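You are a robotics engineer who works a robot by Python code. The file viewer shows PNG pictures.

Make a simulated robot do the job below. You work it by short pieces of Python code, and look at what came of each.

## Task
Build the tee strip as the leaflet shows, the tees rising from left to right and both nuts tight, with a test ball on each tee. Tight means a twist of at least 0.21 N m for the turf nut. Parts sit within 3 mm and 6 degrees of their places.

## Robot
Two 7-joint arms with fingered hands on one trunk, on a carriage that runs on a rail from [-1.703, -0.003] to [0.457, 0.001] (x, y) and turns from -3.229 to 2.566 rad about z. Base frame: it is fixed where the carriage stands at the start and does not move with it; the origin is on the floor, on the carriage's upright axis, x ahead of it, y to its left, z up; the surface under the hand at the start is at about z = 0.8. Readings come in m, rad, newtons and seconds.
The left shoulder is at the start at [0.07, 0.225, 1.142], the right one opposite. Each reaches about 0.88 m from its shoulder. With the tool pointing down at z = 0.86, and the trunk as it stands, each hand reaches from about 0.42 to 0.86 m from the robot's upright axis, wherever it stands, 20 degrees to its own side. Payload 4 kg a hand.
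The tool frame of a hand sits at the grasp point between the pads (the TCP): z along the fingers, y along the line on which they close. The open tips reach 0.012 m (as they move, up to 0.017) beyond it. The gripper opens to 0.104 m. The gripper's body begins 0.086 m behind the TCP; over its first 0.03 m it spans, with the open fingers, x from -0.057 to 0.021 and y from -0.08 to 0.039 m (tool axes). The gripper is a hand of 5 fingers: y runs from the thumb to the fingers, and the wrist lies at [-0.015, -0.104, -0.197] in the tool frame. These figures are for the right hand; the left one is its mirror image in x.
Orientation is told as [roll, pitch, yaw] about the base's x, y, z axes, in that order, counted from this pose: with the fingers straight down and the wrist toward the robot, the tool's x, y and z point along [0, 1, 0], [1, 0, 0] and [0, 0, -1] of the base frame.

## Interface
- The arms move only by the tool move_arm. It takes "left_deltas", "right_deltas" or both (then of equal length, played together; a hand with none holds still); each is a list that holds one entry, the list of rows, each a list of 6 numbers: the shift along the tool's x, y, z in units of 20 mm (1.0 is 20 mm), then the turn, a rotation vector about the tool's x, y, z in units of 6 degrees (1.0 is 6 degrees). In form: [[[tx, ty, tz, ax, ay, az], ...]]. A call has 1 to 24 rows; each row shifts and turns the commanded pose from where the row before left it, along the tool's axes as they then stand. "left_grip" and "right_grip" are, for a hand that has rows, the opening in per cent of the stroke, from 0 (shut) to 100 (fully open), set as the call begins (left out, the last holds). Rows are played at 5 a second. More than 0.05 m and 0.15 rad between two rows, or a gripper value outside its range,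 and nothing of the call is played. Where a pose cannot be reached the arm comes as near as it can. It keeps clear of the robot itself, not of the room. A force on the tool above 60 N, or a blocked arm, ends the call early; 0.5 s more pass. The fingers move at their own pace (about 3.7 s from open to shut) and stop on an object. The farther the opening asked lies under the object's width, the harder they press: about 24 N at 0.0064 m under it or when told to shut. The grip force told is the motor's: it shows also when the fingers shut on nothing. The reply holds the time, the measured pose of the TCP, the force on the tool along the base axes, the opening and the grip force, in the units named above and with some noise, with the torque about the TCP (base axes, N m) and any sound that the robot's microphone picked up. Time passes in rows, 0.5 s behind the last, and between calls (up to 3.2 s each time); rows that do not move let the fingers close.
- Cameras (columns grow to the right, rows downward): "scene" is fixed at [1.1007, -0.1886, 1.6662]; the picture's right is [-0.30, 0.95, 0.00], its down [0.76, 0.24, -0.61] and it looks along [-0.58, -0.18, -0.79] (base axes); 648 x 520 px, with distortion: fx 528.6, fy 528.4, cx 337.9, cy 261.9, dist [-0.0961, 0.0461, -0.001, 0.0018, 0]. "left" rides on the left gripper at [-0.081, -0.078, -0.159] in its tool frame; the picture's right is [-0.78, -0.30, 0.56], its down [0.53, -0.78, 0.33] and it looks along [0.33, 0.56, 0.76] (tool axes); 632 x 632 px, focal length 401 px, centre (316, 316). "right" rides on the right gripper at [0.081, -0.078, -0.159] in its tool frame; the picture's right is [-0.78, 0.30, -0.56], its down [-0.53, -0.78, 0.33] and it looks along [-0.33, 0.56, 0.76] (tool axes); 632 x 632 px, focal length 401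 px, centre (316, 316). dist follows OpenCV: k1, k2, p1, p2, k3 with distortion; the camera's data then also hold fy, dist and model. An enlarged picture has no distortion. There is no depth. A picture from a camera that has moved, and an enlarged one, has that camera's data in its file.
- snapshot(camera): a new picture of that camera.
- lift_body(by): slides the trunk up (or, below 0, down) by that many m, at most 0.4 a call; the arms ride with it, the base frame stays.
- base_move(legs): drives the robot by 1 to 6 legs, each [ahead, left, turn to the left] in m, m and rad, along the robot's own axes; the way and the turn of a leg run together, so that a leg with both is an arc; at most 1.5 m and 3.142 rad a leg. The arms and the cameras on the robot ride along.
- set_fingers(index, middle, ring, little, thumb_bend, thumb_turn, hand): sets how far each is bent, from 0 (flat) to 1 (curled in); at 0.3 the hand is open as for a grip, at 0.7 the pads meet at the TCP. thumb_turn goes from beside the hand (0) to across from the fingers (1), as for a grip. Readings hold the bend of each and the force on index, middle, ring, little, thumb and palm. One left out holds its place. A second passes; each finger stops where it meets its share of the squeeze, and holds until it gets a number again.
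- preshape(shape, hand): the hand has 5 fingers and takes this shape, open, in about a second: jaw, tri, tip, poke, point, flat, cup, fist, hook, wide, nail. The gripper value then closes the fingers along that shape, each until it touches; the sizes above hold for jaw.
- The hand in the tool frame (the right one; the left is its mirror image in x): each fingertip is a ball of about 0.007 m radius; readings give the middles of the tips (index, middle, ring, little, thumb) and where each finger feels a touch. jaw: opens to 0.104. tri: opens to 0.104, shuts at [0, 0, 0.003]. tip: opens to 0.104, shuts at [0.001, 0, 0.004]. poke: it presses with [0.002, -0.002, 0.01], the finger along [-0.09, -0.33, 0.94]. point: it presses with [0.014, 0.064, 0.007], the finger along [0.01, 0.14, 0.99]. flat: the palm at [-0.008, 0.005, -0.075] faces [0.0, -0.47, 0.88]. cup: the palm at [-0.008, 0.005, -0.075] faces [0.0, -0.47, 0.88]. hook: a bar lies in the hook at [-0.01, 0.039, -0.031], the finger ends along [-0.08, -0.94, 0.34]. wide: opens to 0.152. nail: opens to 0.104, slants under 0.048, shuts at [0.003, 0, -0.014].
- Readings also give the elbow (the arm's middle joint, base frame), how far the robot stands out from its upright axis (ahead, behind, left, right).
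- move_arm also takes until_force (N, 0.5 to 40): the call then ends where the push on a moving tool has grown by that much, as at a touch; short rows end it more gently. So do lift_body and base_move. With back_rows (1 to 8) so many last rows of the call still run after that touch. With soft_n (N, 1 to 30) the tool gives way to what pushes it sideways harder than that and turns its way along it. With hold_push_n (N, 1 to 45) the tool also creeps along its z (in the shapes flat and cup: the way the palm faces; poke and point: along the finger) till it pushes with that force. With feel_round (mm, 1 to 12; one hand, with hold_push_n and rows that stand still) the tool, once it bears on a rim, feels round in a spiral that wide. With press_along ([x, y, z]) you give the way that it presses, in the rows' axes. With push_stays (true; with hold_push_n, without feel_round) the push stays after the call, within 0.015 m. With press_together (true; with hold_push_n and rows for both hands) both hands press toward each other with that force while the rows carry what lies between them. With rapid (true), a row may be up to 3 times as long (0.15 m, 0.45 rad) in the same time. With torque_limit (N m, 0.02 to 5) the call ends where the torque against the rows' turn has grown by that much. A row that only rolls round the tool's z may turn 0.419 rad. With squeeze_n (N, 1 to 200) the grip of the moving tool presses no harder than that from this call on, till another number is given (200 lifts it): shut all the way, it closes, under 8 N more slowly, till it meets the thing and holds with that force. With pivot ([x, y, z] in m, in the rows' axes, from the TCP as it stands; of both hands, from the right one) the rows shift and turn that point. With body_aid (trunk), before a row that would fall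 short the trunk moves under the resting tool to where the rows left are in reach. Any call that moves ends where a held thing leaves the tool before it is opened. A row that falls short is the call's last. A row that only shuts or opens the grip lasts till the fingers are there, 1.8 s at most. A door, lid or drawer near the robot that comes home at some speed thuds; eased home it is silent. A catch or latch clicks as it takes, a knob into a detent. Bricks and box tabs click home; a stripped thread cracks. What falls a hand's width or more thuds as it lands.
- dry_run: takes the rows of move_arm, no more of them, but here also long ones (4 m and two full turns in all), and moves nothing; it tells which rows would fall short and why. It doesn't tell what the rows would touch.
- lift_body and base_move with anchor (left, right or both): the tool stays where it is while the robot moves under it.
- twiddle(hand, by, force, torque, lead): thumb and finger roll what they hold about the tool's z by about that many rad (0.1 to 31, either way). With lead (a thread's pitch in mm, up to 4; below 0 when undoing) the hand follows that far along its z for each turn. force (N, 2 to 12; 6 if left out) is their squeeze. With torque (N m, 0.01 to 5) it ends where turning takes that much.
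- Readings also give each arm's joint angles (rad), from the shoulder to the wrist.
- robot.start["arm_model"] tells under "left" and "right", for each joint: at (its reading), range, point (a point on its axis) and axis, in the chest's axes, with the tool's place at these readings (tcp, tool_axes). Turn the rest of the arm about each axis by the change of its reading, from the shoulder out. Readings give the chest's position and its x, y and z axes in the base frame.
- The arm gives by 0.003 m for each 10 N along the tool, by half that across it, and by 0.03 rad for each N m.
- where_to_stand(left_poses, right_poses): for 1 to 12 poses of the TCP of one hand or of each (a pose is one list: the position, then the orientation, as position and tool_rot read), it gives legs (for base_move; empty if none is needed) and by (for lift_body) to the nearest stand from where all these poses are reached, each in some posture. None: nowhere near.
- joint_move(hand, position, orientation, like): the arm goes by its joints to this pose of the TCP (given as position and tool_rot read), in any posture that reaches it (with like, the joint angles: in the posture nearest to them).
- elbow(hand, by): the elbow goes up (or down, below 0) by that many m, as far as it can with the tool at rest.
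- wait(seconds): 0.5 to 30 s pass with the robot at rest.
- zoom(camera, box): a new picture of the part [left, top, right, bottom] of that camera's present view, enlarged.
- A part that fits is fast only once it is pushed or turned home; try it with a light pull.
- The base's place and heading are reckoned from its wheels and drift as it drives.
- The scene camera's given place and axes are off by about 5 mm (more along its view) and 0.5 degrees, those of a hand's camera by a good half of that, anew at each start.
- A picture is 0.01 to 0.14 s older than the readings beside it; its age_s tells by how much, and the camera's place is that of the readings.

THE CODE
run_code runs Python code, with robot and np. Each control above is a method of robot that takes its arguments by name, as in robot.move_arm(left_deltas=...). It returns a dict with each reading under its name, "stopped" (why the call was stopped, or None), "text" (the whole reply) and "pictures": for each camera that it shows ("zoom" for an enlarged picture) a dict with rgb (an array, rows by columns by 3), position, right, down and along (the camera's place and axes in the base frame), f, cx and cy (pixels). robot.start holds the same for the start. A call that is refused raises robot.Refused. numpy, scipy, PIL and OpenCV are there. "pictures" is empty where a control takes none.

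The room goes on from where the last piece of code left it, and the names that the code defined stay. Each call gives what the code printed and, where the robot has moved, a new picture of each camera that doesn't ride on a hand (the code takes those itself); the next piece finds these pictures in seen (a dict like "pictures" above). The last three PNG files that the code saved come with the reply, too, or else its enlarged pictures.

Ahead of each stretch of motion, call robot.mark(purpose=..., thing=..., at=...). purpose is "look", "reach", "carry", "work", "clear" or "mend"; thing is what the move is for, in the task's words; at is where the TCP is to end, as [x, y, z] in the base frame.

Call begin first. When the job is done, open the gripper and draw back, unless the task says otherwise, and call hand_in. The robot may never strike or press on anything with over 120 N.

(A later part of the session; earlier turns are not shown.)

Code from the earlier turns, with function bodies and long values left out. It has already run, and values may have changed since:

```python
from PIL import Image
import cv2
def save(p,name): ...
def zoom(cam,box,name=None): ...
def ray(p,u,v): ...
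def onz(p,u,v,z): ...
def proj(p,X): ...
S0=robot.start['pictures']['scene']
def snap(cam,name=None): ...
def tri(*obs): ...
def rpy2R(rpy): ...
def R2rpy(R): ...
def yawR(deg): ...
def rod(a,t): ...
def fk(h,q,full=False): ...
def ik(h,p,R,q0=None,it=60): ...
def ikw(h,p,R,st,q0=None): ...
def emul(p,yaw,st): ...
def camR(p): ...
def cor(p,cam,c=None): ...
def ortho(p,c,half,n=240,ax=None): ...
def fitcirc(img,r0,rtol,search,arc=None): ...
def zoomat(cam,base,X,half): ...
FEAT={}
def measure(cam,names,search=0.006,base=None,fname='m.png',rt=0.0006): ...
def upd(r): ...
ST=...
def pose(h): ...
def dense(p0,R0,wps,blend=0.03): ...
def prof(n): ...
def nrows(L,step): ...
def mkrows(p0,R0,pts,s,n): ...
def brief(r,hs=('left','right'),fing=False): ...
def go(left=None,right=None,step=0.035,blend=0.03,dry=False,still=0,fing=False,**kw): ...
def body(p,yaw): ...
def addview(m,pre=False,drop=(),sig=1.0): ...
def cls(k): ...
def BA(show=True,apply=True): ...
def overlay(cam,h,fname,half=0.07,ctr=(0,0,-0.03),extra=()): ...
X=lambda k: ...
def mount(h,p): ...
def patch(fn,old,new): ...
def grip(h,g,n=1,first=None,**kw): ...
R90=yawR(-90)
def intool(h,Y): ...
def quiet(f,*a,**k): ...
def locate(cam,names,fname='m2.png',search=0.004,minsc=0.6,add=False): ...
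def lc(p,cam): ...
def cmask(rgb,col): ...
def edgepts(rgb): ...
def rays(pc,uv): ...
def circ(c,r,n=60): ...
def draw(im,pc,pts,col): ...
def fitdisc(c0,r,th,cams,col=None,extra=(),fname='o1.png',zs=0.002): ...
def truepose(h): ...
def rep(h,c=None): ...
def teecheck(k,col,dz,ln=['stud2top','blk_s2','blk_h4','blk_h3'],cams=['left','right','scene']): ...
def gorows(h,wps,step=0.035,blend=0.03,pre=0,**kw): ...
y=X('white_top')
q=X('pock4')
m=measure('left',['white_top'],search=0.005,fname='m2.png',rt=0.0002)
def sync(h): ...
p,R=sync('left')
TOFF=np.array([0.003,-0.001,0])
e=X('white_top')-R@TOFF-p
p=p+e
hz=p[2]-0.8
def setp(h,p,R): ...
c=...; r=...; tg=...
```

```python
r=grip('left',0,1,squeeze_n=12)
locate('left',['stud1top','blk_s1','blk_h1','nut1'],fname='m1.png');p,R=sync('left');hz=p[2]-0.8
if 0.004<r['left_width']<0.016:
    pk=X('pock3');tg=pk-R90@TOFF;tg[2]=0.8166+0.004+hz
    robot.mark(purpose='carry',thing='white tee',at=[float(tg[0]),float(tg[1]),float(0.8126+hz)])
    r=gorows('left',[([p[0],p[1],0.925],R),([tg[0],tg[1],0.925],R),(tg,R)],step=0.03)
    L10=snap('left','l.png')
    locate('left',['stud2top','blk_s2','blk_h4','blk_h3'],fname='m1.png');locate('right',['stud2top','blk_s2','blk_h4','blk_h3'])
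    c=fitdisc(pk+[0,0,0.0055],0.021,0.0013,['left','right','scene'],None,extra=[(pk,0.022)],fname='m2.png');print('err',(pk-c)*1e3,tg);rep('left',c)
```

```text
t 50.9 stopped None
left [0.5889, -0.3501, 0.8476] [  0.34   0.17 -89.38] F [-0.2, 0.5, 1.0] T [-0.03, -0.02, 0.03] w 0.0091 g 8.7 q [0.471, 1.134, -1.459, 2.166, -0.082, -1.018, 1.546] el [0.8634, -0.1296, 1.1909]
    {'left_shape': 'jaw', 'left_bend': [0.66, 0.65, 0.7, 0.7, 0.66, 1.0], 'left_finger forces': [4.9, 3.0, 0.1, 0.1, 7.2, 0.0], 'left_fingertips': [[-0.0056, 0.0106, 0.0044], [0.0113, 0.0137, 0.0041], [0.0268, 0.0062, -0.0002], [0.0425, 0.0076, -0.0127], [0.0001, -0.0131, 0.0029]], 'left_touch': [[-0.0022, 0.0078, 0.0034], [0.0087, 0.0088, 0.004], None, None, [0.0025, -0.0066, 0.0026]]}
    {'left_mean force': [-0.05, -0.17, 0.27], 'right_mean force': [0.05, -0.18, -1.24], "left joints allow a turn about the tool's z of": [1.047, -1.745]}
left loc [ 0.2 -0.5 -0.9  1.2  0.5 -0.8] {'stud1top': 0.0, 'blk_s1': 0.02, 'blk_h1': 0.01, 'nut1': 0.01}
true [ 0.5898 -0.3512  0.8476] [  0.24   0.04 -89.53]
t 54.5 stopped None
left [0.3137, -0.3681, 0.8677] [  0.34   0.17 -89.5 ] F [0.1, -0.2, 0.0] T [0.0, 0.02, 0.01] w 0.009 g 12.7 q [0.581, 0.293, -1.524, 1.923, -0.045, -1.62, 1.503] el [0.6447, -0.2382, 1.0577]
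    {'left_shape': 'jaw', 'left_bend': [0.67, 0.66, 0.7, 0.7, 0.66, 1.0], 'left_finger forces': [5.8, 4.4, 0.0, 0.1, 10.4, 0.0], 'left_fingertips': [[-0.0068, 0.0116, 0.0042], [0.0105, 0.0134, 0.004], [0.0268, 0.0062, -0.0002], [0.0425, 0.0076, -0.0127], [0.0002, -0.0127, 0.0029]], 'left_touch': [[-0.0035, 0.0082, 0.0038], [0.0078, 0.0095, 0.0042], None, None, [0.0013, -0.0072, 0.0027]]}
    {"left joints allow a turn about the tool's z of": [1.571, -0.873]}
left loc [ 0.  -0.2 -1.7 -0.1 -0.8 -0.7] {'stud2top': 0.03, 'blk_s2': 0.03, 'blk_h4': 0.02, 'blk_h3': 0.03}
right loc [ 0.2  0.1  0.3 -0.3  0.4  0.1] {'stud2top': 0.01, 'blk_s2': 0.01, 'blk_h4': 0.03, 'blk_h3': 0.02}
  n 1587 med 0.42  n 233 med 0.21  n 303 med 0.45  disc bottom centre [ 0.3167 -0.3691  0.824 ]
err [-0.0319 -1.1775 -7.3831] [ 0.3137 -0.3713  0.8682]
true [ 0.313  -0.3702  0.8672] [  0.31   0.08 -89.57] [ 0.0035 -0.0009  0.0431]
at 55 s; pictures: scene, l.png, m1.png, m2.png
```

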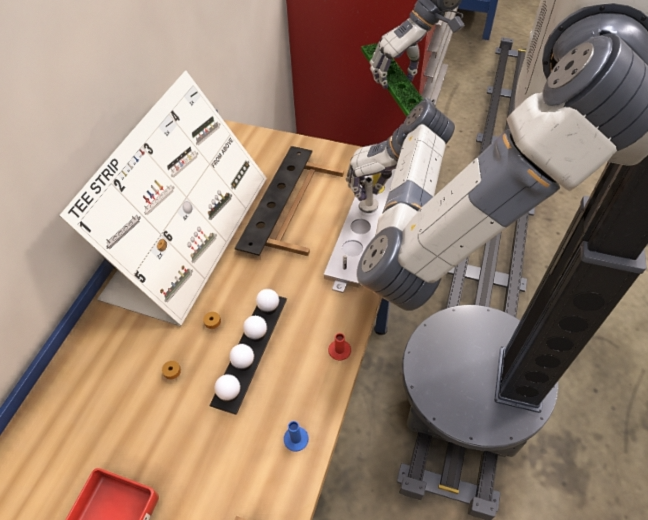

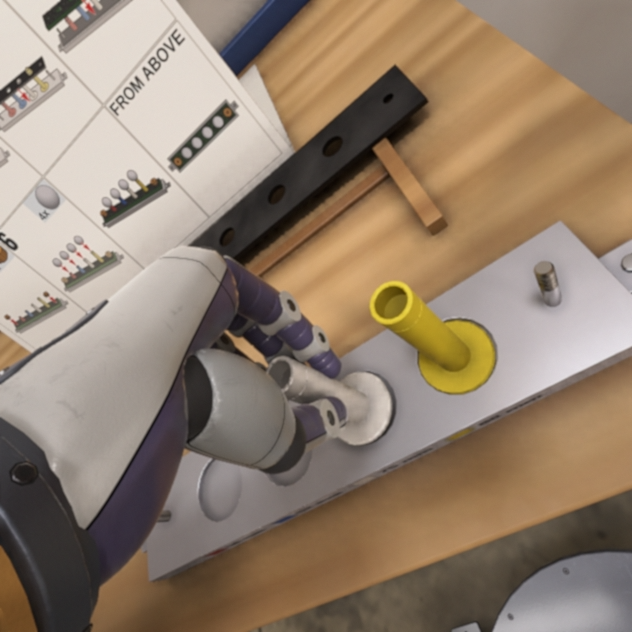

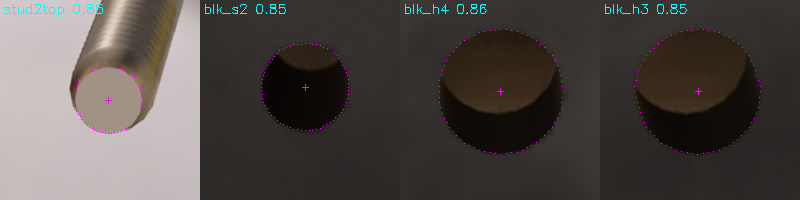

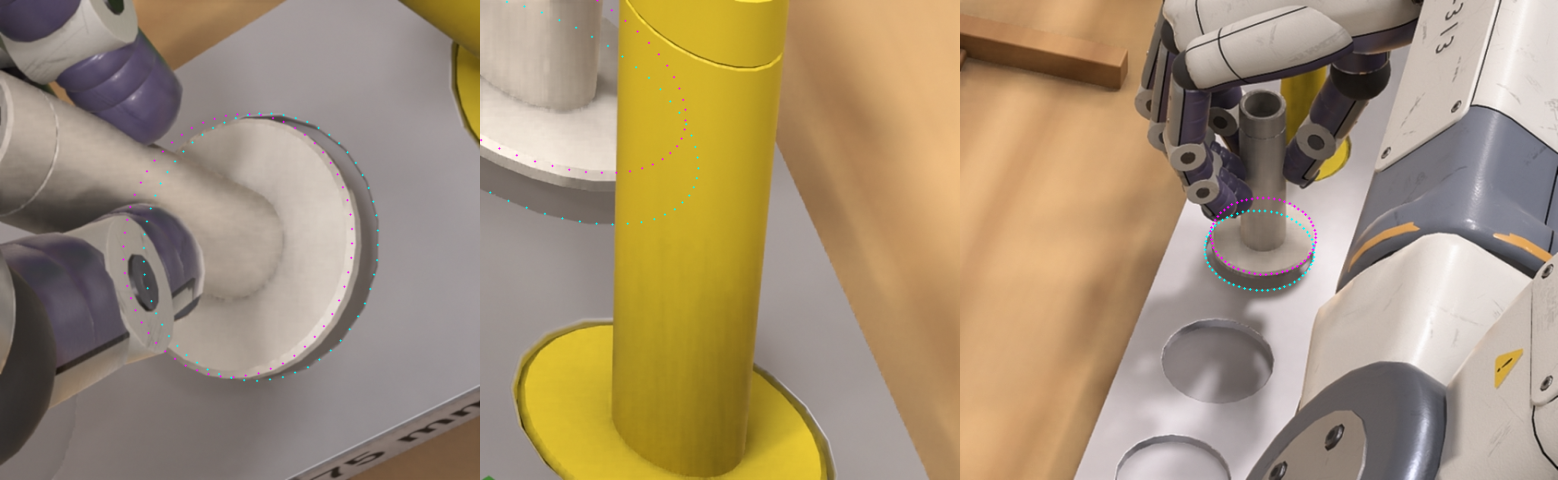

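```python
_cm=cmask
def cmask(rgb,col):
    if col=='white':
        g=cv2.GaussianBlur(rgb,(0,0),1.0).astype(int);return (g[...,1]-g[...,2]>0)&(g[...,1]-g[...,2]<25)&(g[...,1]>115)
    return _cm(rgb,col)
c=fitdisc(pk+[0,0,0.0048],0.021,0.0013,['left','right','scene'],'white',extra=[(pk,0.022)],fname='m2.png',zs=0.0007);print('err',(pk-c)*1e3,tg);rep('left',c)
FEAT['tmp_top']=[c+[0,0,0.074],0.00695,'c']
a=measure('scene',['tmp_top'],search=0.004,fname='m1.png',rt=0.0002);b=measure('left',['tmp_top','Y_top'],search=0.004,fname='o1.png',rt=0.0002)
def tri2(*ms):
    return tri(*[(dict(lc(m['pose'],m['cam']),f=1,cx=0,cy=0),*m['xy']) for m in ms])
print(tri2(a['tmp_top'],b['tmp_top']))
```

```text
n 2397 med 0.35  n 217 med 0.42  n 62 med 0.5  disc bottom centre [ 0.3123 -0.366   0.8274]
err [  4.3873  -4.2893 -10.7682] [ 0.3137 -0.3713  0.8682]
true [ 0.313  -0.3702  0.8672] [  0.31   0.08 -89.57] [-0.0009 -0.0041  0.0397]
tmp_top    [ 0.309  -0.3671  0.9014] d [-3.3 -1.1  0. ] r 7.25 sc 0.30
tmp_top    [ 0.3121 -0.3683  0.9014] d [-0.2 -2.3  0. ] r 6.82 sc 0.56
Y_top      [ 0.2553 -0.3693  0.901 ] d [0.6 1.1 0. ] r 6.83 sc 0.91
(array([ 0.311 , -0.3668,  0.9035]), [0.2, 0.2])
at 55 s; pictures: m2.png, m1.png, o1.png
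```

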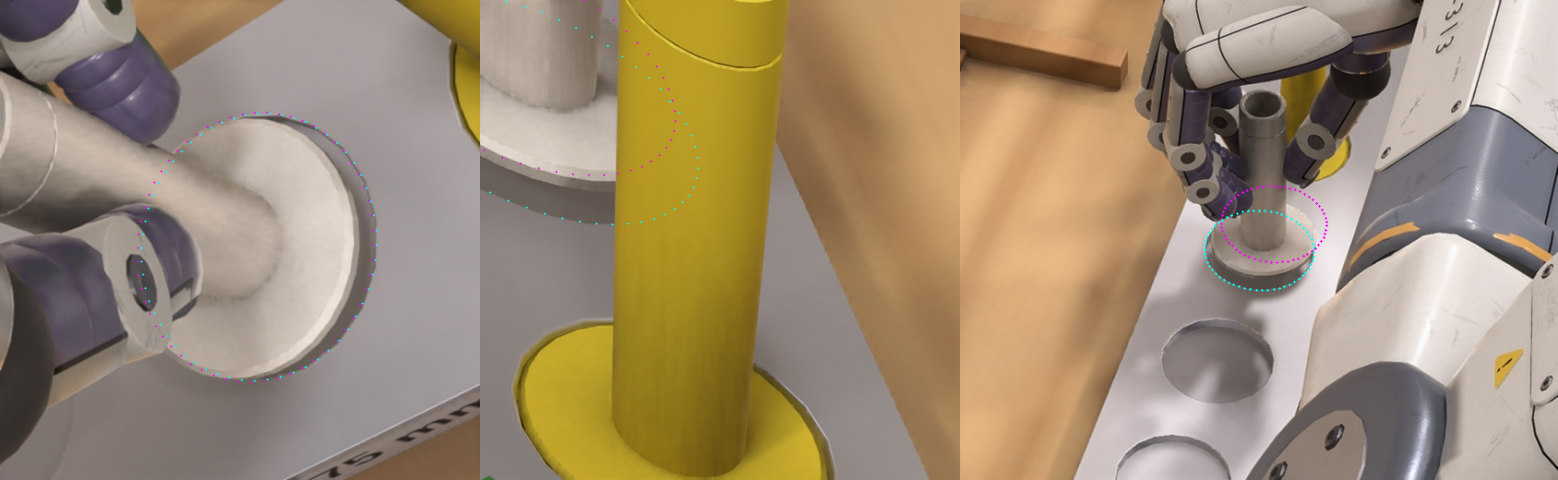

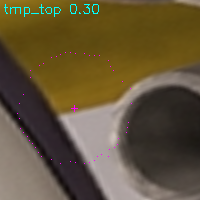

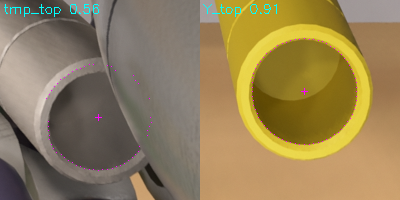

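```python
FEAT['tmp_top']=[pk+[0,0,0.078],0.00695,'c']
a=measure('scene',['tmp_top'],search=0.004,fname='m1.png',rt=0.0002);b=measure('left',['tmp_top'],search=0.004,fname='o1.png',rt=0.0002)
top,_=tri2(a['tmp_top'],b['tmp_top']);print(top,_)
def orthoview(cams,c,half,circles,fname,n=640):
    ims=[]
    for cam in cams:
        z=zoomat(cam,snap(cam),c,half)
        if z is None: continue
        im,res,ax=ortho(lc(z,cam),c,half,n)
        for cc,rr,col in circles:
            for q in circ(cc,rr,48): cv2.circle(im,(int(round((q[0]-c[0])/res+(n-1)/2)),int(round(-(q[1]-c[1])/res+(n-1)/2))),1,col,-1)
        ims.append(im)
    Image.fromarray(np.hstack(ims)).save(fname);print('px/mm',0.001/res)
cc=pk.copy();cc[2]=top[2]-0.075+0.0017
orthoview(['left','scene'],cc,0.032,[(cc,0.021,(255,0,255)),(cc,0.009,(255,0,255))],'m2.png')
```

```text
tmp_top    [ 0.3155 -0.3729  0.8946] d [-1.1 -2.6  0. ] r 6.71 sc 0.79
tmp_top    [ 0.3164 -0.373   0.8946] d [-0.2 -2.6  0. ] r 6.70 sc 0.64
[ 0.3163 -0.3727  0.8954] [0.1, 0.1]
px/mm 10.0
at 55 s; pictures: m1.png, o1.png, m2.png
```

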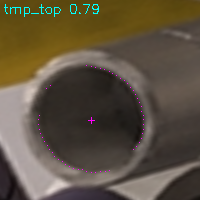

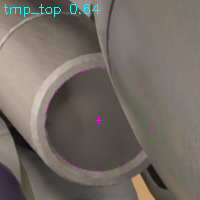

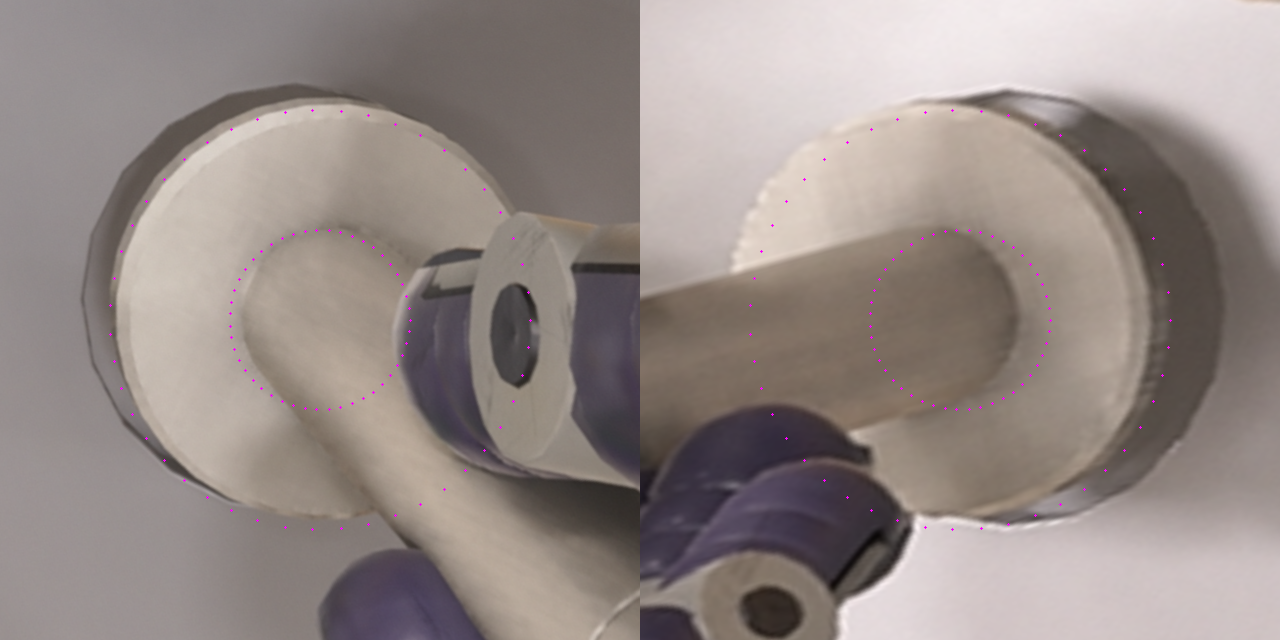

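```python
p,R=pose('left')
r=go([(p+[0.0001,-0.0009,-0.0015],R),(p+[0.0001,-0.0009,-0.0095],R)],step=0.002,blend=0.0005,until_force=2,fing=True)
locate('left',['stud2top','blk_s2','blk_h4','blk_h3'],fname='m1.png');rep('left')
orthoview(['left','scene'],pk,0.032,[(pk,0.021,(255,0,255)),(pk,0.009,(255,0,255))],'m2.png')
```

```text
t 56.6 stopped stopped in row 7 (left hand): the force on the tool changed by as much as was asked; the commanded pose now lies on the row's line, as far along as the tool got
left [0.3129, -0.3694, 0.8615] [  0.34   0.17 -89.38] F [-0.1, 0.8, -0.1] T [0.06, 0.02, 0.02] w 0.009 g 11.6 q [0.576, 0.291, -1.525, 1.906, -0.052, -1.602, 1.504] el [0.6476, -0.24, 1.0578]
    {'left_shape': 'jaw', 'left_bend': [0.67, 0.67, 0.7, 0.7, 0.67, 1.0], 'left_finger forces': [5.7, 4.6, 0.0, 0.0, 10.5, 0.1], 'left_fingertips': [[-0.0069, 0.0099, 0.004], [0.0104, 0.0123, 0.0031], [0.0268, 0.0062, -0.0002], [0.0425, 0.0076, -0.0127], [-0.0012, -0.0133, 0.0025]], 'left_touch': [[-0.003, 0.0071, 0.0042], [0.0076, 0.0086, 0.0024], None, None, [0.001, -0.0076, 0.003]]}
    {"left joints allow a turn about the tool's z of": [1.571, -0.698], 'stopped in row 7 (left hand)': "the force on the tool changed by as much as was asked; the commanded pose now lies on the row's line, as far along as the tool got"}
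left loc [-0.6 -0.3 -0.4  0.  -1.   0.1] {'stud2top': 0.02, 'blk_s2': 0.04, 'blk_h4': 0.02, 'blk_h3': 0.04}
true [ 0.3129 -0.3714  0.8613] [  0.28   0.06 -89.51] 
px/mm 10.0
at 57 s; pictures: scene, m1.png, m2.png
```

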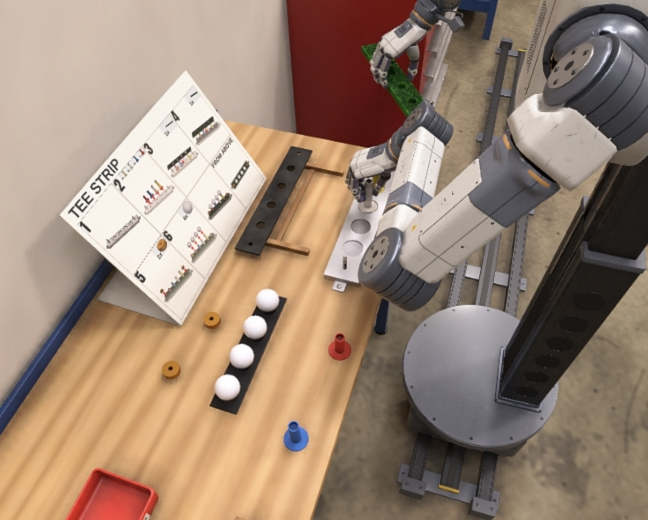

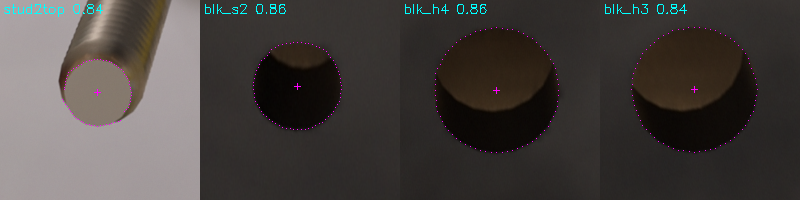

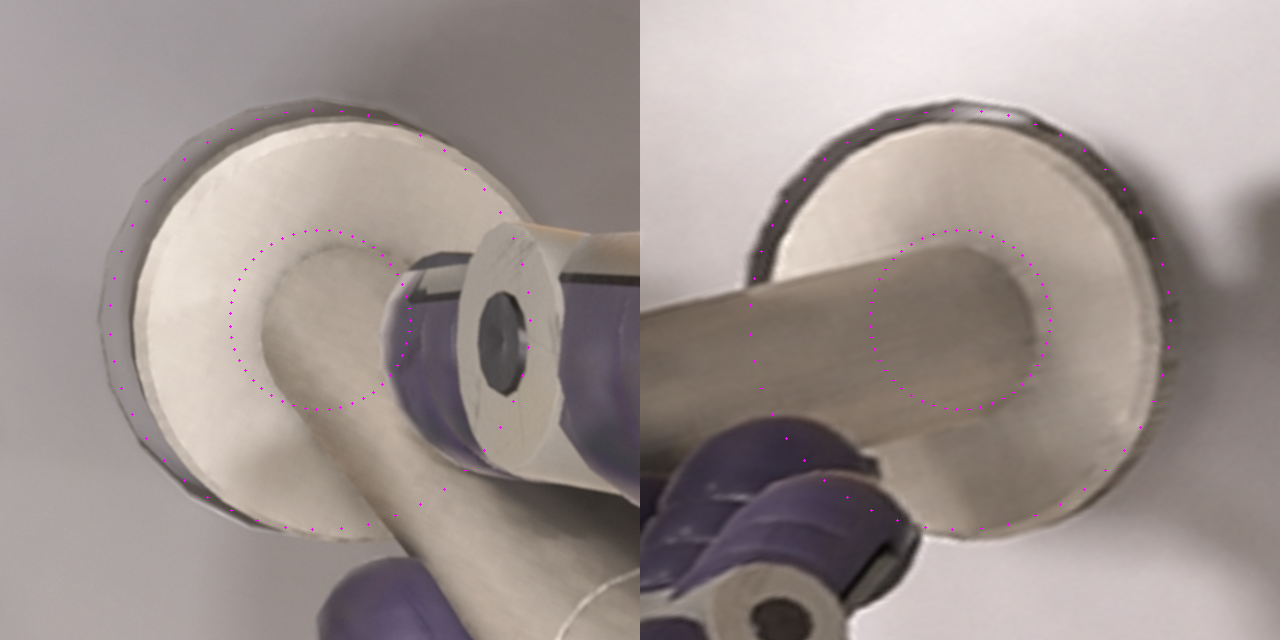

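```python
def teetop(guess,cams=('scene','left')):
    FEAT['tmp_top']=[np.array(guess,float),0.00695,'c']
    ms=[quiet(measure,c,['tmp_top'],search=0.005,fname='t_%s.png'%c,rt=0.0002).get('tmp_top') for c in cams]
    import os
    Image.fromarray(np.hstack([np.array(Image.open('t_%s.png'%c)) for c,m in zip(cams,ms) if m])).save('m1.png')
    for c,m in zip(cams,ms):
        if m: os.remove('t_%s.png'%c)
    ms=[m for m in ms if m and m['sc']>0.5]
    if len(ms)<2: print('one view',[(m['cam'],m['Y']) for m in ms]);return None
    t,e=tri2(*ms);print('top',t,e,[round(m['sc'],2) for m in ms]);return t
top=teetop(pk+[0,0,0.073]);print((top-pk)*1e3)
save(zoomat('right',snap('right'),X('pock3')-[0.03,0,0],0.06),'o1.png');save(zoomat('scene',S0,X('pock3'),0.03),'o2.png')
```

```text
top [ 0.3139 -0.3724  0.8898] [0.1, 0.1] [np.float64(0.84), np.float64(0.69)]
[-2.7475 -2.0641 73.2002]
at 57 s; pictures: m1.png, o1.png, o2.png
```

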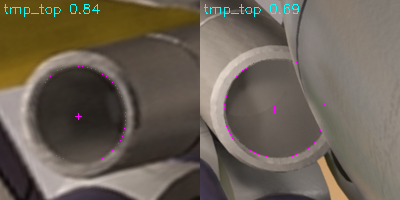

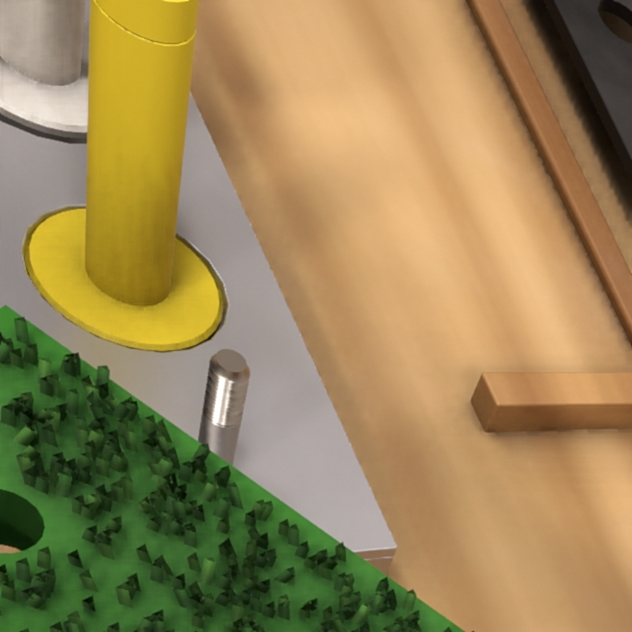

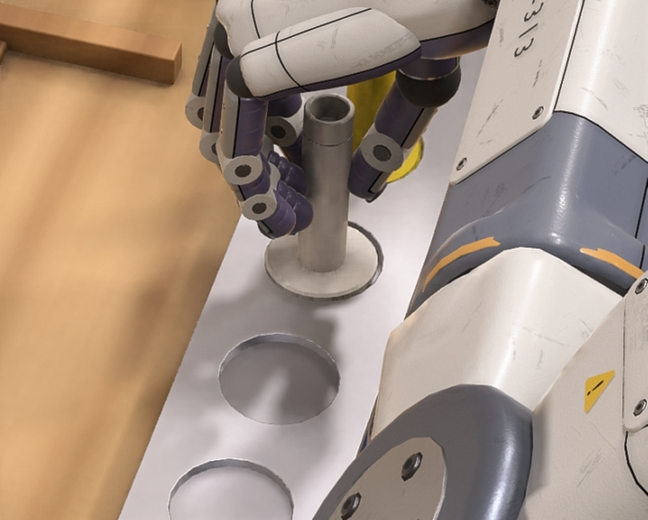

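```python
p,R=pose('left')
r=go([(p+[-0.0003,0.0002,0.0009],R),(p+[-0.0013,0.0009,0.0009],R)],step=0.0015,blend=0.0003,fing=True)
locate('left',['stud2top','blk_s2','blk_h4','blk_h3'],fname='m1.png');rep('left')
top=teetop(pk+[0,0,0.073]);print((top-pk)*1e3)
orthoview(['left','scene'],pk,0.032,[(pk,0.021,(255,0,255)),(pk,0.009,(255,0,255))],'m2.png')
```

```text
t 57.1 stopped None
left [0.3132, -0.3693, 0.8618] [  0.34   0.17 -89.38] F [-0.5, -0.3, 0.3] T [0.04, -0.01, 0.0] w 0.009 g 11.9 q [0.574, 0.291, -1.525, 1.906, -0.054, -1.604, 1.504] el [0.6462, -0.2415, 1.0545]
    {'left_shape': 'jaw', 'left_bend': [0.67, 0.67, 0.7, 0.7, 0.67, 1.0], 'left_finger forces': [5.7, 4.9, 0.0, 0.0, 10.3, 0.0], 'left_fingertips': [[-0.0069, 0.0099, 0.004], [0.0104, 0.0123, 0.0031], [0.0268, 0.0062, -0.0002], [0.0425, 0.0076, -0.0127], [-0.0012, -0.0133, 0.0025]], 'left_touch': [[-0.0036, 0.0072, 0.0044], [0.0079, 0.0085, 0.0025], None, None, [0.0004, -0.0082, 0.003]]}
    {"left joints allow a turn about the tool's z of": [1.571, -0.698]}
left loc [-0.8 -0.6 -0.5 -0.9 -1.  -1.2] {'stud2top': 0.04, 'blk_s2': 0.04, 'blk_h4': 0.02, 'blk_h3': 0.05}
true [ 0.3128 -0.3709  0.8611] [  0.32   0.01 -89.48] 
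top [ 0.3137 -0.3716  0.8898] [0.2, 0.2] [np.float64(0.84), np.float64(0.67)]
[-2.9956 -1.2512 73.1796]
px/mm 10.0
at 57 s; pictures: scene, m1.png, m2.png
```

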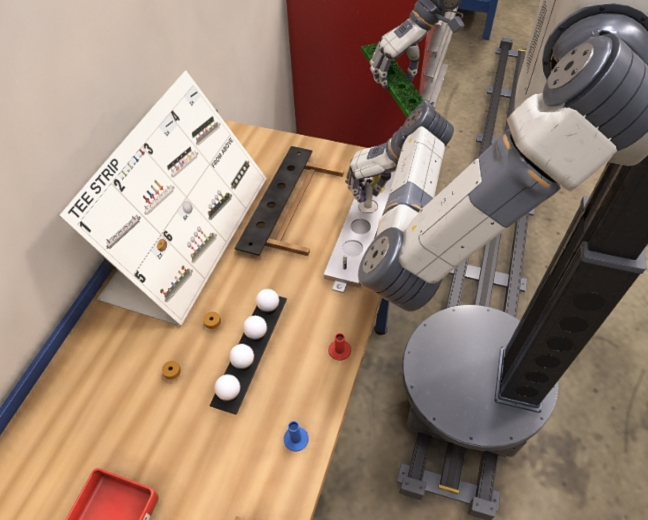

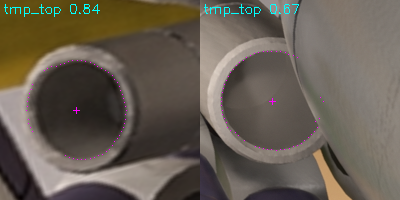

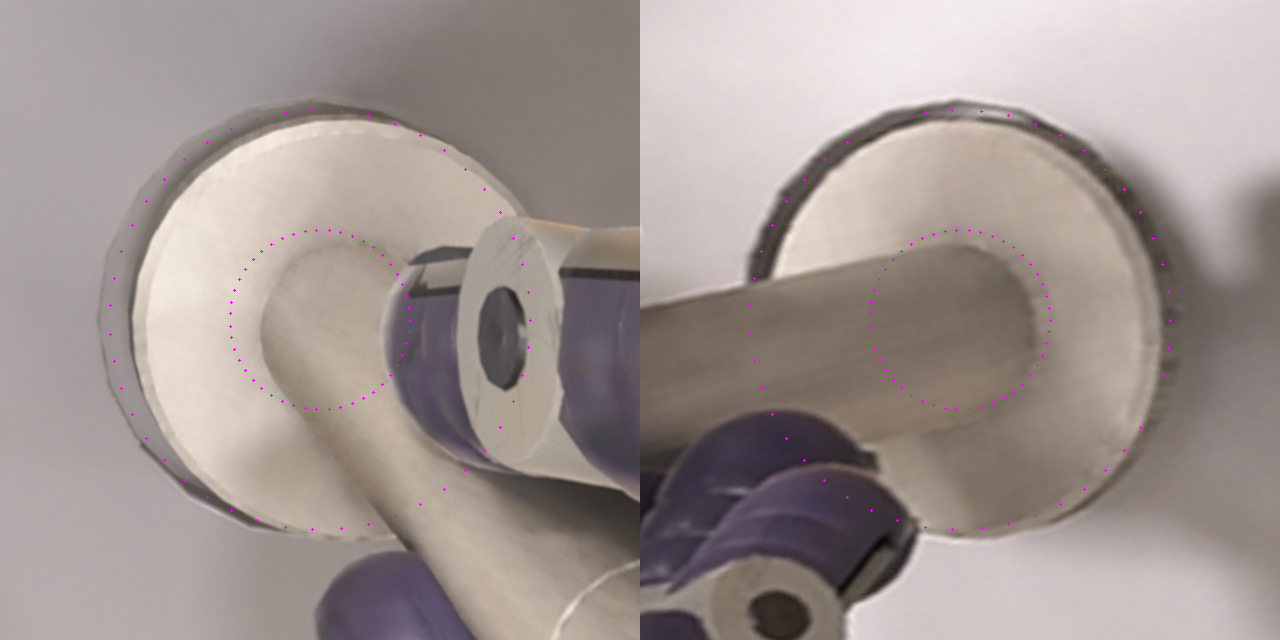

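```python
def nudge(h,steps,**kw):
    R=pose(h)[1];rows=[[float(v) for v in R.T@np.array(s[:3])*1e-3/0.02]+([0.,0,0] if len(s)==3 else [float(v) for v in R.T@np.array(s[3:])/6]) for s in steps]
    r=upd(robot.move_arm(**{h+'_deltas':[rows]},**kw));brief(r,[h],True);return r
r=nudge('left',[(-0.3,0.1,0.9),(-1.0,0.2,0.1),(0,0,0)])
locate('left',['stud2top','blk_s2','blk_h4','blk_h3'],fname='m1.png');rep('left')
top=teetop(pk+[-0.003,0,0.074]);print((top-pk)*1e3)
orthoview(['left','scene'],pk,0.032,[(pk,0.021,(255,0,255)),(pk,0.009,(255,0,255))],'m2.png')
```

```text
t 57.8 stopped None
left [0.311, -0.3684, 0.8629] [  0.34   0.17 -89.5 ] F [-0.4, 0.5, -0.6] T [0.01, 0.01, 0.0] w 0.0086 g 11.3 q [0.574, 0.288, -1.525, 1.909, -0.054, -1.609, 1.503] el [0.6454, -0.2427, 1.0552]
    {'left_shape': 'jaw', 'left_bend': [0.67, 0.66, 0.7, 0.7, 0.67, 1.0], 'left_finger forces': [5.7, 4.7, 0.1, 0.1, 10.1, 0.0], 'left_fingertips': [[-0.0069, 0.0099, 0.004], [0.0111, 0.0127, 0.0032], [0.0268, 0.0062, -0.0002], [0.0425, 0.0076, -0.0127], [0.0, -0.0123, 0.0026]], 'left_touch': [[-0.0028, 0.0068, 0.0038], [0.0083, 0.0091, 0.0029], None, None, [0.0008, -0.0075, 0.0031]]}
    {"left joints allow a turn about the tool's z of": [1.571, -0.698]}
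left loc [-0.4  0.3 -0.6 -1.8 -1.3 -1.6] {'stud2top': 0.03, 'blk_s2': 0.01, 'blk_h4': 0.01, 'blk_h3': 0.03}
true [ 0.3114 -0.37    0.863 ] [  0.25   0.08 -89.55] 
top [ 0.3137 -0.3708  0.8912] [0.1, 0.1] [np.float64(0.84), np.float64(0.65)]
[-2.9234 -0.4706 74.52  ]
px/mm 10.0
at 58 s; pictures: scene, m1.png, m2.png
```

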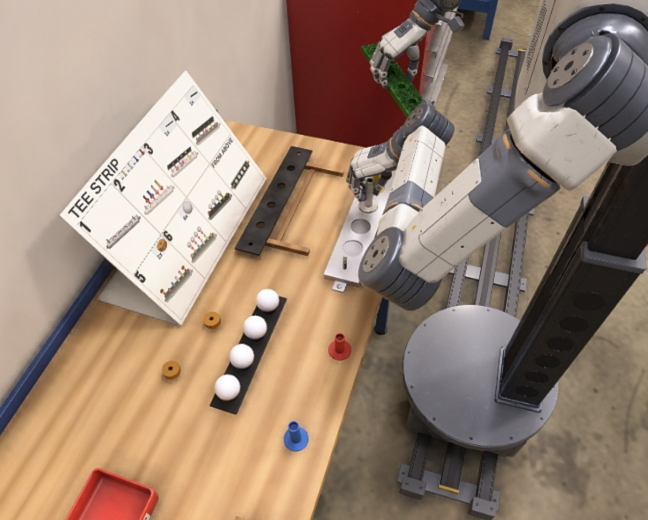

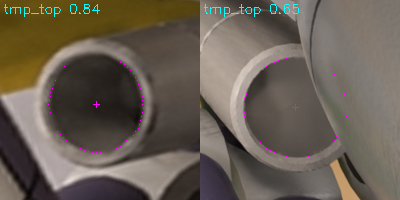

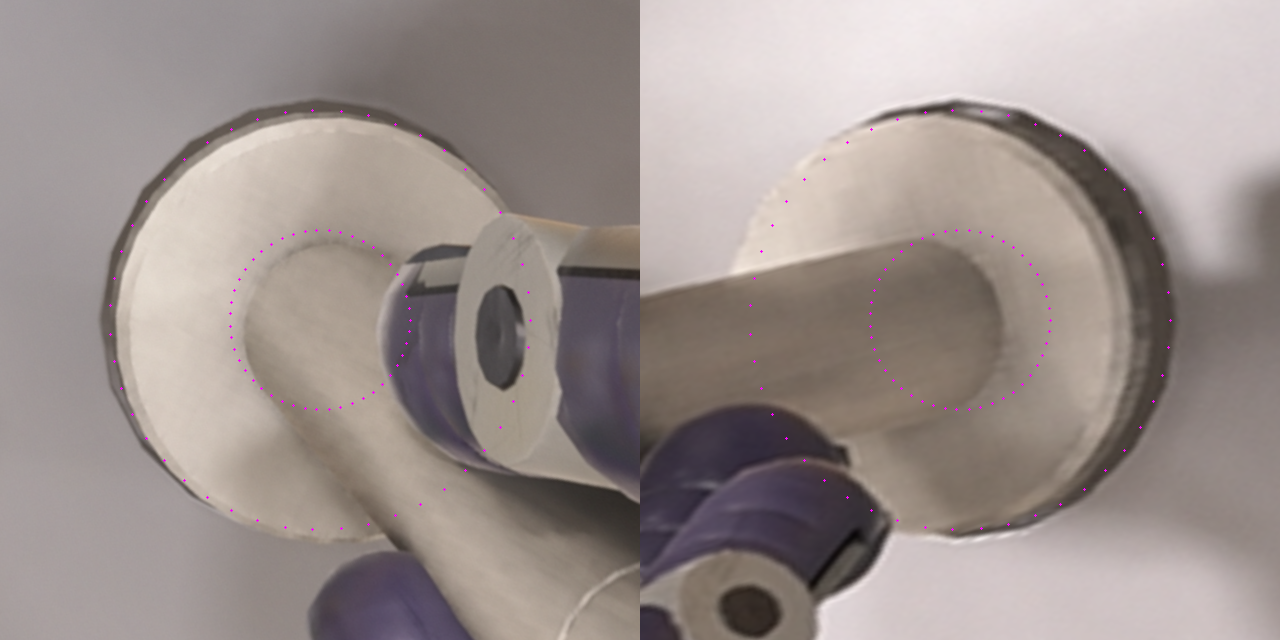

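```python
r=nudge('left',[(0.1,0,-1.2)]*4,until_force=3)
locate('left',['stud2top','blk_s2','blk_h4','blk_h3'],fname='m1.png');rep('left')
top=teetop(pk+[-0.002,0,0.072]);print((top-pk)*1e3)
orthoview(['left','scene'],pk,0.032,[(pk,0.021,(255,0,255)),(pk,0.009,(255,0,255))],'m2.png')
```

```text
t 58.9 stopped None
left [0.3126, -0.3696, 0.8582] [  0.34   0.06 -89.38] F [-0.4, -0.8, 1.5] T [-0.02, 0.03, 0.02] w 0.0088 g 12.2 q [0.569, 0.29, -1.527, 1.899, -0.063, -1.597, 1.508] el [0.6435, -0.2395, 1.0565]
    {'left_shape': 'jaw', 'left_bend': [0.67, 0.66, 0.7, 0.7, 0.67, 1.0], 'left_finger forces': [6.0, 5.1, 0.0, 0.1, 10.1, 0.1], 'left_fingertips': [[-0.0069, 0.0099, 0.004], [0.0111, 0.0127, 0.0032], [0.0268, 0.0062, -0.0002], [0.0425, 0.0076, -0.0127], [0.0, -0.0123, 0.0026]], 'left_touch': [[-0.0028, 0.0069, 0.0038], [0.0081, 0.0093, 0.0029], None, None, [0.0003, -0.0074, 0.0025]]}
    {"left joints allow a turn about the tool's z of": [1.571, -0.873]}
left loc [ 0.6 -0.4 -0.5  0.3 -0.1  0.6] {'stud2top': 0.02, 'blk_s2': 0.03, 'blk_h4': 0.01, 'blk_h3': 0.03}
true [ 0.3121 -0.3696  0.8586] [  0.22   0.03 -89.5 ] 
top [ 0.3152 -0.3699  0.8871] [0.1, 0.1] [np.float64(0.81), np.float64(0.59)]
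[-1.4134  0.3993 70.481 ]
px/mm 10.0
at 59 s; pictures: scene, m1.png, m2.png
```

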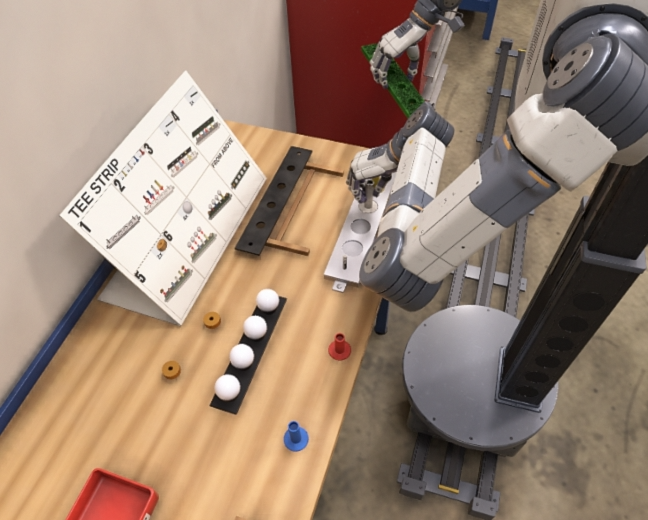

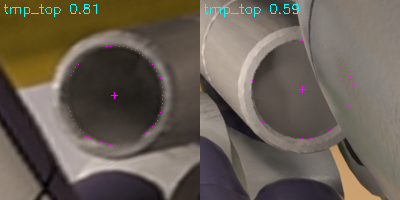

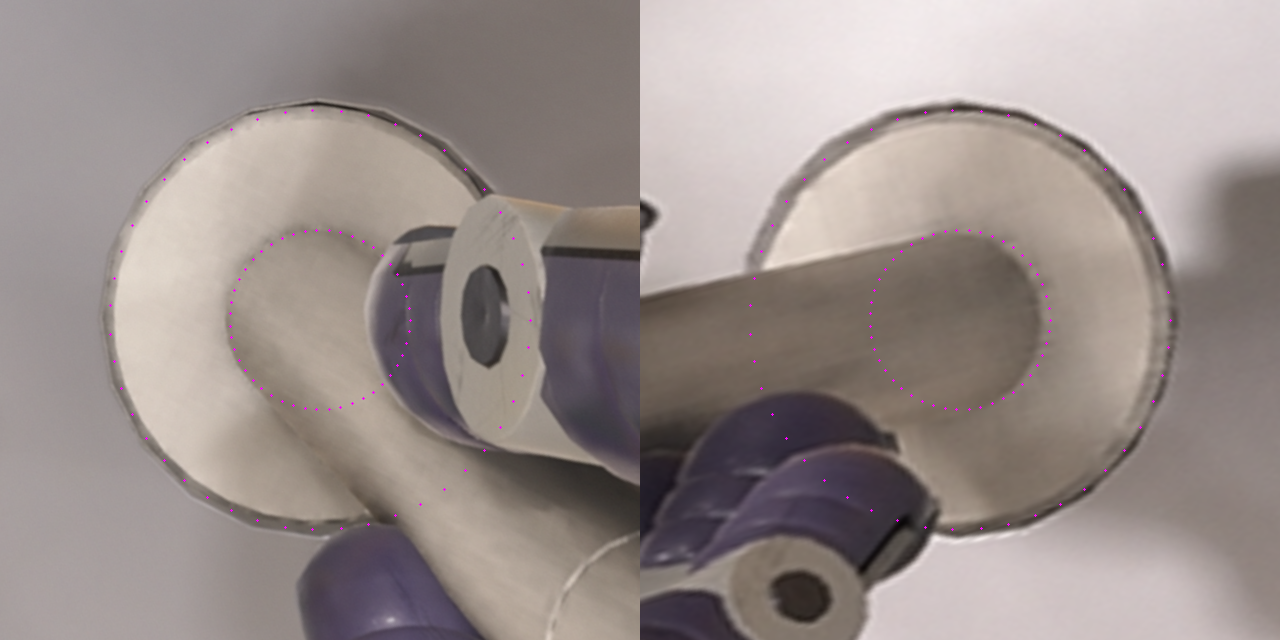

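```python
p,R=sync('left')
robot.mark(purpose='clear',thing='white tee',at=[float(p[0]),float(p[1]),0.92])
r=grip('left',42,1);setp('left',p,R)
TOFF=np.array([0.003,0.0005,0])
y=X('blue_top');tg=y-R90@TOFF;tg[2]=0.843
robot.mark(purpose='reach',thing='blue tee',at=[float(v) for v in tg])
r=gorows('left',[([p[0],p[1],0.925],R90),([0.58,-0.385,0.915],R90),([tg[0],tg[1],0.905],R90),(tg,R90)],blend=0.025)
L9=snap('left','l.png')
q=X('pock3');q[2]=0.887;FEAT['W_top']=[q,0.00695,'c'];FEAT['Y_top'][0][2]=0.900
m=measure('scene',['Y_top','W_top'],search=0.004,fname='m1.png',rt=0.0002)
locate('left',['blue_top','ball1','ball2','ball3','ball4','nut1','nut2'],fname='m2.png',add=True);p,R=sync('left');print(intool('left',X('blue_top')))
```

```text
true [ 0.3121 -0.3696  0.8586] [  0.22   0.03 -89.5 ]
t 60.2 stopped None
left [0.3117, -0.3686, 0.8565] [  0.34   0.17 -89.38] F [-0.2, 0.1, -0.9] T [-0.01, -0.01, 0.0] w 0.0427 g 0.0 q [0.567, 0.29, -1.529, 1.897, -0.063, -1.595, 1.508] el [0.6435, -0.2395, 1.0565]
    {'left_shape': 'jaw', 'left_bend': [0.53, 0.53, 0.53, 0.53, 0.54, 1.0], 'left_finger forces': [0.0, 0.1, 0.1, 0.1, 0.0, 0.0], 'left_fingertips': [[-0.006, 0.0289, 0.0037], [0.0112, 0.0286, 0.0033], [0.0267, 0.0292, 0.0], [0.0418, 0.0315, -0.0124], [0.0, -0.0299, 0.0033]]}
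    {'left_mean force': [0.06, -0.4, 1.05], 'right_mean force': [0.0, 0.02, -1.27], "left joints allow a turn about the tool's z of": [1.571, -0.873]}
t 64.8 stopped None
left [0.8454, -0.3476, 0.8422] [ -0.06   0.11 -90.07] F [0.1, -0.2, 0.1] T [0.02, 0.0, 0.02] w 0.043 g 0.1 q [0.468, 1.527, -1.464, 1.735, -0.36, -0.197, 1.894] el [0.8983, -0.0688, 1.3036]
    {'left_shape': 'jaw', 'left_bend': [0.53, 0.53, 0.53, 0.53, 0.53, 1.0], 'left_finger forces': [0.1, 0.0, 0.0, 0.0, 0.1, 0.1], 'left_fingertips': [[-0.006, 0.0289, 0.0037], [0.0112, 0.0286, 0.0033], [0.0267, 0.0292, 0.0], [0.0418, 0.0315, -0.0124], [0.0, -0.0299, 0.0033]]}
    {"left joints allow a turn about the tool's z of": [0.0, -2.618]}
Y_top      [ 0.2557 -0.3703  0.9   ] d [1. 0. 0.] r 6.82 sc 0.87
W_top      [ 0.3163 -0.3701  0.887 ] d [-0.4  0.3  0. ] r 6.86 sc 0.88
left loc [-0.6 -0.  -0.4 -0.7 -0.8 -1. ] {'blue_top': 0.03, 'ball2': 0.02, 'ball3': 0.03, 'ball4': 0.03, 'nut1': 0.03, 'nut2': 0.02}
true [ 0.8445 -0.3487  0.8412] [ -0.19  -0.02 -90.09]
[ 0.0028 -0.002  -0.0208]
at 65 s; pictures: scene, l.png, m1.png, m2.png
```

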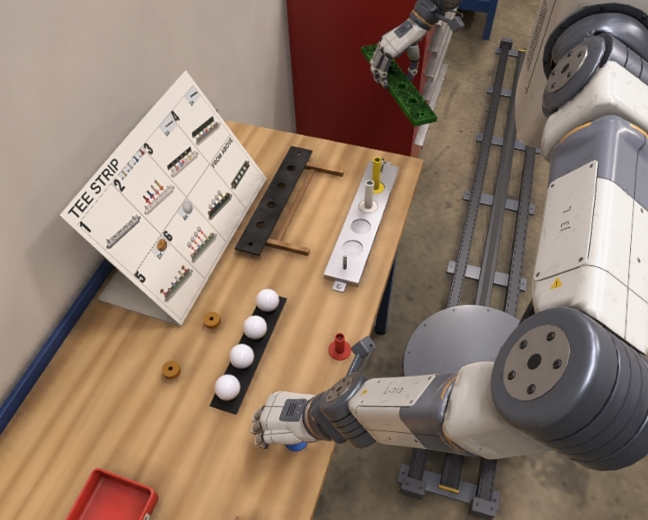

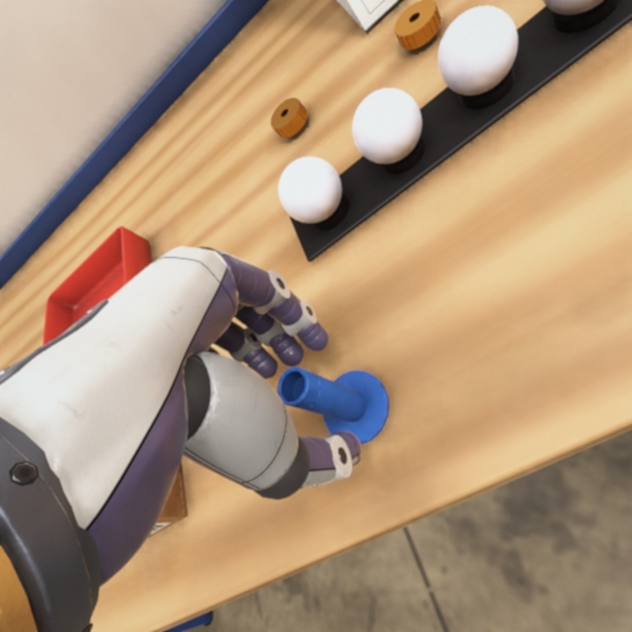

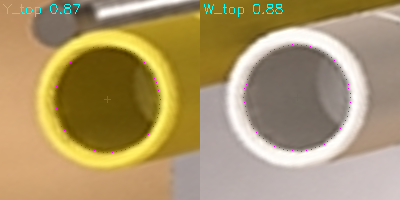

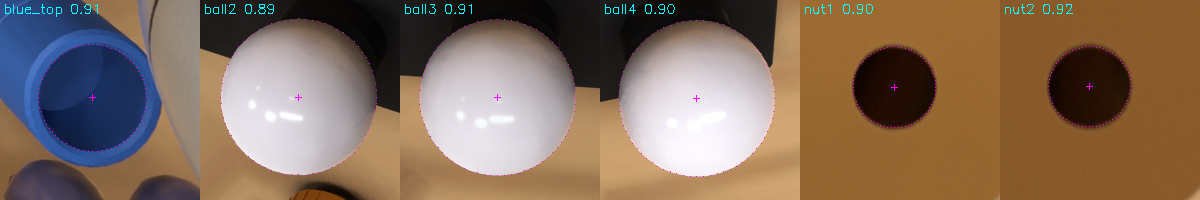

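```python
r=grip('left',0,2,squeeze_n=12)
locate('left',['ball2','ball3','ball4','nut1','nut2'],fname='m1.png');p,R=sync('left');hz=p[2]-0.8
b=X('blue_top');b[2]=0.802
c=fitdisc(b,0.021,0.0013,['left','scene'],'blue',fname='m2.png',zs=0.0003);TO=R.T@(c-p);print(TO)
if 0.004<r['left_width']<0.016:
    pk=X('pock2');tg=pk-R@TO;tg[2]=0.8166+0.0035+hz
    robot.mark(purpose='carry',thing='blue tee',at=[float(tg[0]),float(tg[1]),float(0.8121+hz)])
    r=gorows('left',[([p[0]-0.01,p[1]-0.01,0.915],R),([0.6,-0.39,0.92],R),([tg[0],tg[1],0.918],R),(tg,R)],step=0.035)
    L10=snap('left','l.png')
    LN=['stud2top','blk_s2','blk_h4','blk_h3','blk_h2']
    c=teecheck('pock2','blue',0.0055,LN,['left','scene']);top=teetop(c+[0,0,0.06]);print((top-pk)*1e3,tg)
```

```text
t 67.1 stopped None
left [0.8451, -0.3481, 0.8438] [ -0.06   0.11 -90.07] F [-0.5, 0.2, 1.1] T [-0.02, 0.01, -0.04] w 0.0046 g 10.2 q [0.469, 1.531, -1.464, 1.738, -0.351, -0.199, 1.885] el [0.9006, -0.0691, 1.307]
    {'left_shape': 'jaw', 'left_bend': [0.66, 0.66, 0.71, 0.71, 0.66, 1.0], 'left_finger forces': [7.0, 3.6, 0.0, 0.0, 9.4, 0.0], 'left_fingertips': [[-0.0061, 0.0092, 0.0049], [0.0113, 0.0111, 0.0046], [0.0267, 0.0035, 0.0002], [0.0432, 0.0056, -0.0124], [-0.0004, -0.0139, 0.0031]], 'left_touch': [[-0.0033, 0.0055, 0.0053], [0.0079, 0.0067, 0.0042], None, None, [0.0024, -0.0087, 0.0036]]}
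    {'left_mean force': [-0.12, 0.13, 0.08], 'right_mean force': [-0.01, 0.0, -1.32], "left joints allow a turn about the tool's z of": [0.0, -2.618]}
left loc [ 0.2 -0.2 -0.6 -1.4  0.3 -1.2] {'ball2': 0.03, 'ball3': 0.03, 'ball4': 0.01, 'nut1': 0.02, 'nut2': 0.05}
true [ 0.8443 -0.3494  0.8423] [ -0.1   -0.09 -90.12]
  n 675 med 0.1  n 136 med 0.71  disc bottom centre [ 0.8488 -0.3475  0.802 ]
[ 0.0045 -0.002   0.0403]
t 71.4 stopped None
left [0.375, -0.3675, 0.8604] [  0.     0.11 -90.07] F [-0.3, -0.5, 0.1] T [-0.03, 0.02, -0.01] w 0.006 g 12.0 q [0.588, 0.487, -1.534, 2.032, -0.038, -1.522, 1.515] el [0.7108, -0.2306, 1.0745]
    {'left_shape': 'jaw', 'left_bend': [0.68, 0.67, 0.71, 0.71, 0.66, 1.0], 'left_finger forces': [7.9, 5.1, 0.0, 0.0, 11.0, 0.0], 'left_fingertips': [[-0.0065, 0.009, 0.0054], [0.0123, 0.011, 0.0043], [0.0267, 0.0035, 0.0002], [0.0432, 0.0056, -0.0124], [-0.0013, -0.0137, 0.0035]], 'left_touch': [[-0.0028, 0.0056, 0.004], [0.0076, 0.0073, 0.0041], None, None, [0.0014, -0.0081, 0.0027]]}
    {"left joints allow a turn about the tool's z of": [1.571, -1.047]}
left loc [-0.7 -0.6 -0.6  1.4 -0.9  0.1] {'blk_s2': 0.02, 'blk_h4': 0.02, 'blk_h3': 0.05, 'blk_h2': 0.03}
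  n 731 med 0.23  n 156 med 0.42  disc bottom centre [ 0.3786 -0.3681  0.8209]
err [ 0.2531 -1.7967 -4.2892]
true [ 0.3748 -0.3704  0.8602] [ -0.12  -0.1  -90.17] [ 0.0039 -0.0023  0.0393]
top [ 0.3779 -0.3707  0.8814] [0.2, 0.2] [np.float64(0.87), np.float64(0.83)]
[-0.9758 -0.7794 64.7466] [ 0.3744 -0.3719  0.8624]
at 71 s; pictures: scene, l.png, m2.png, m1.png
```

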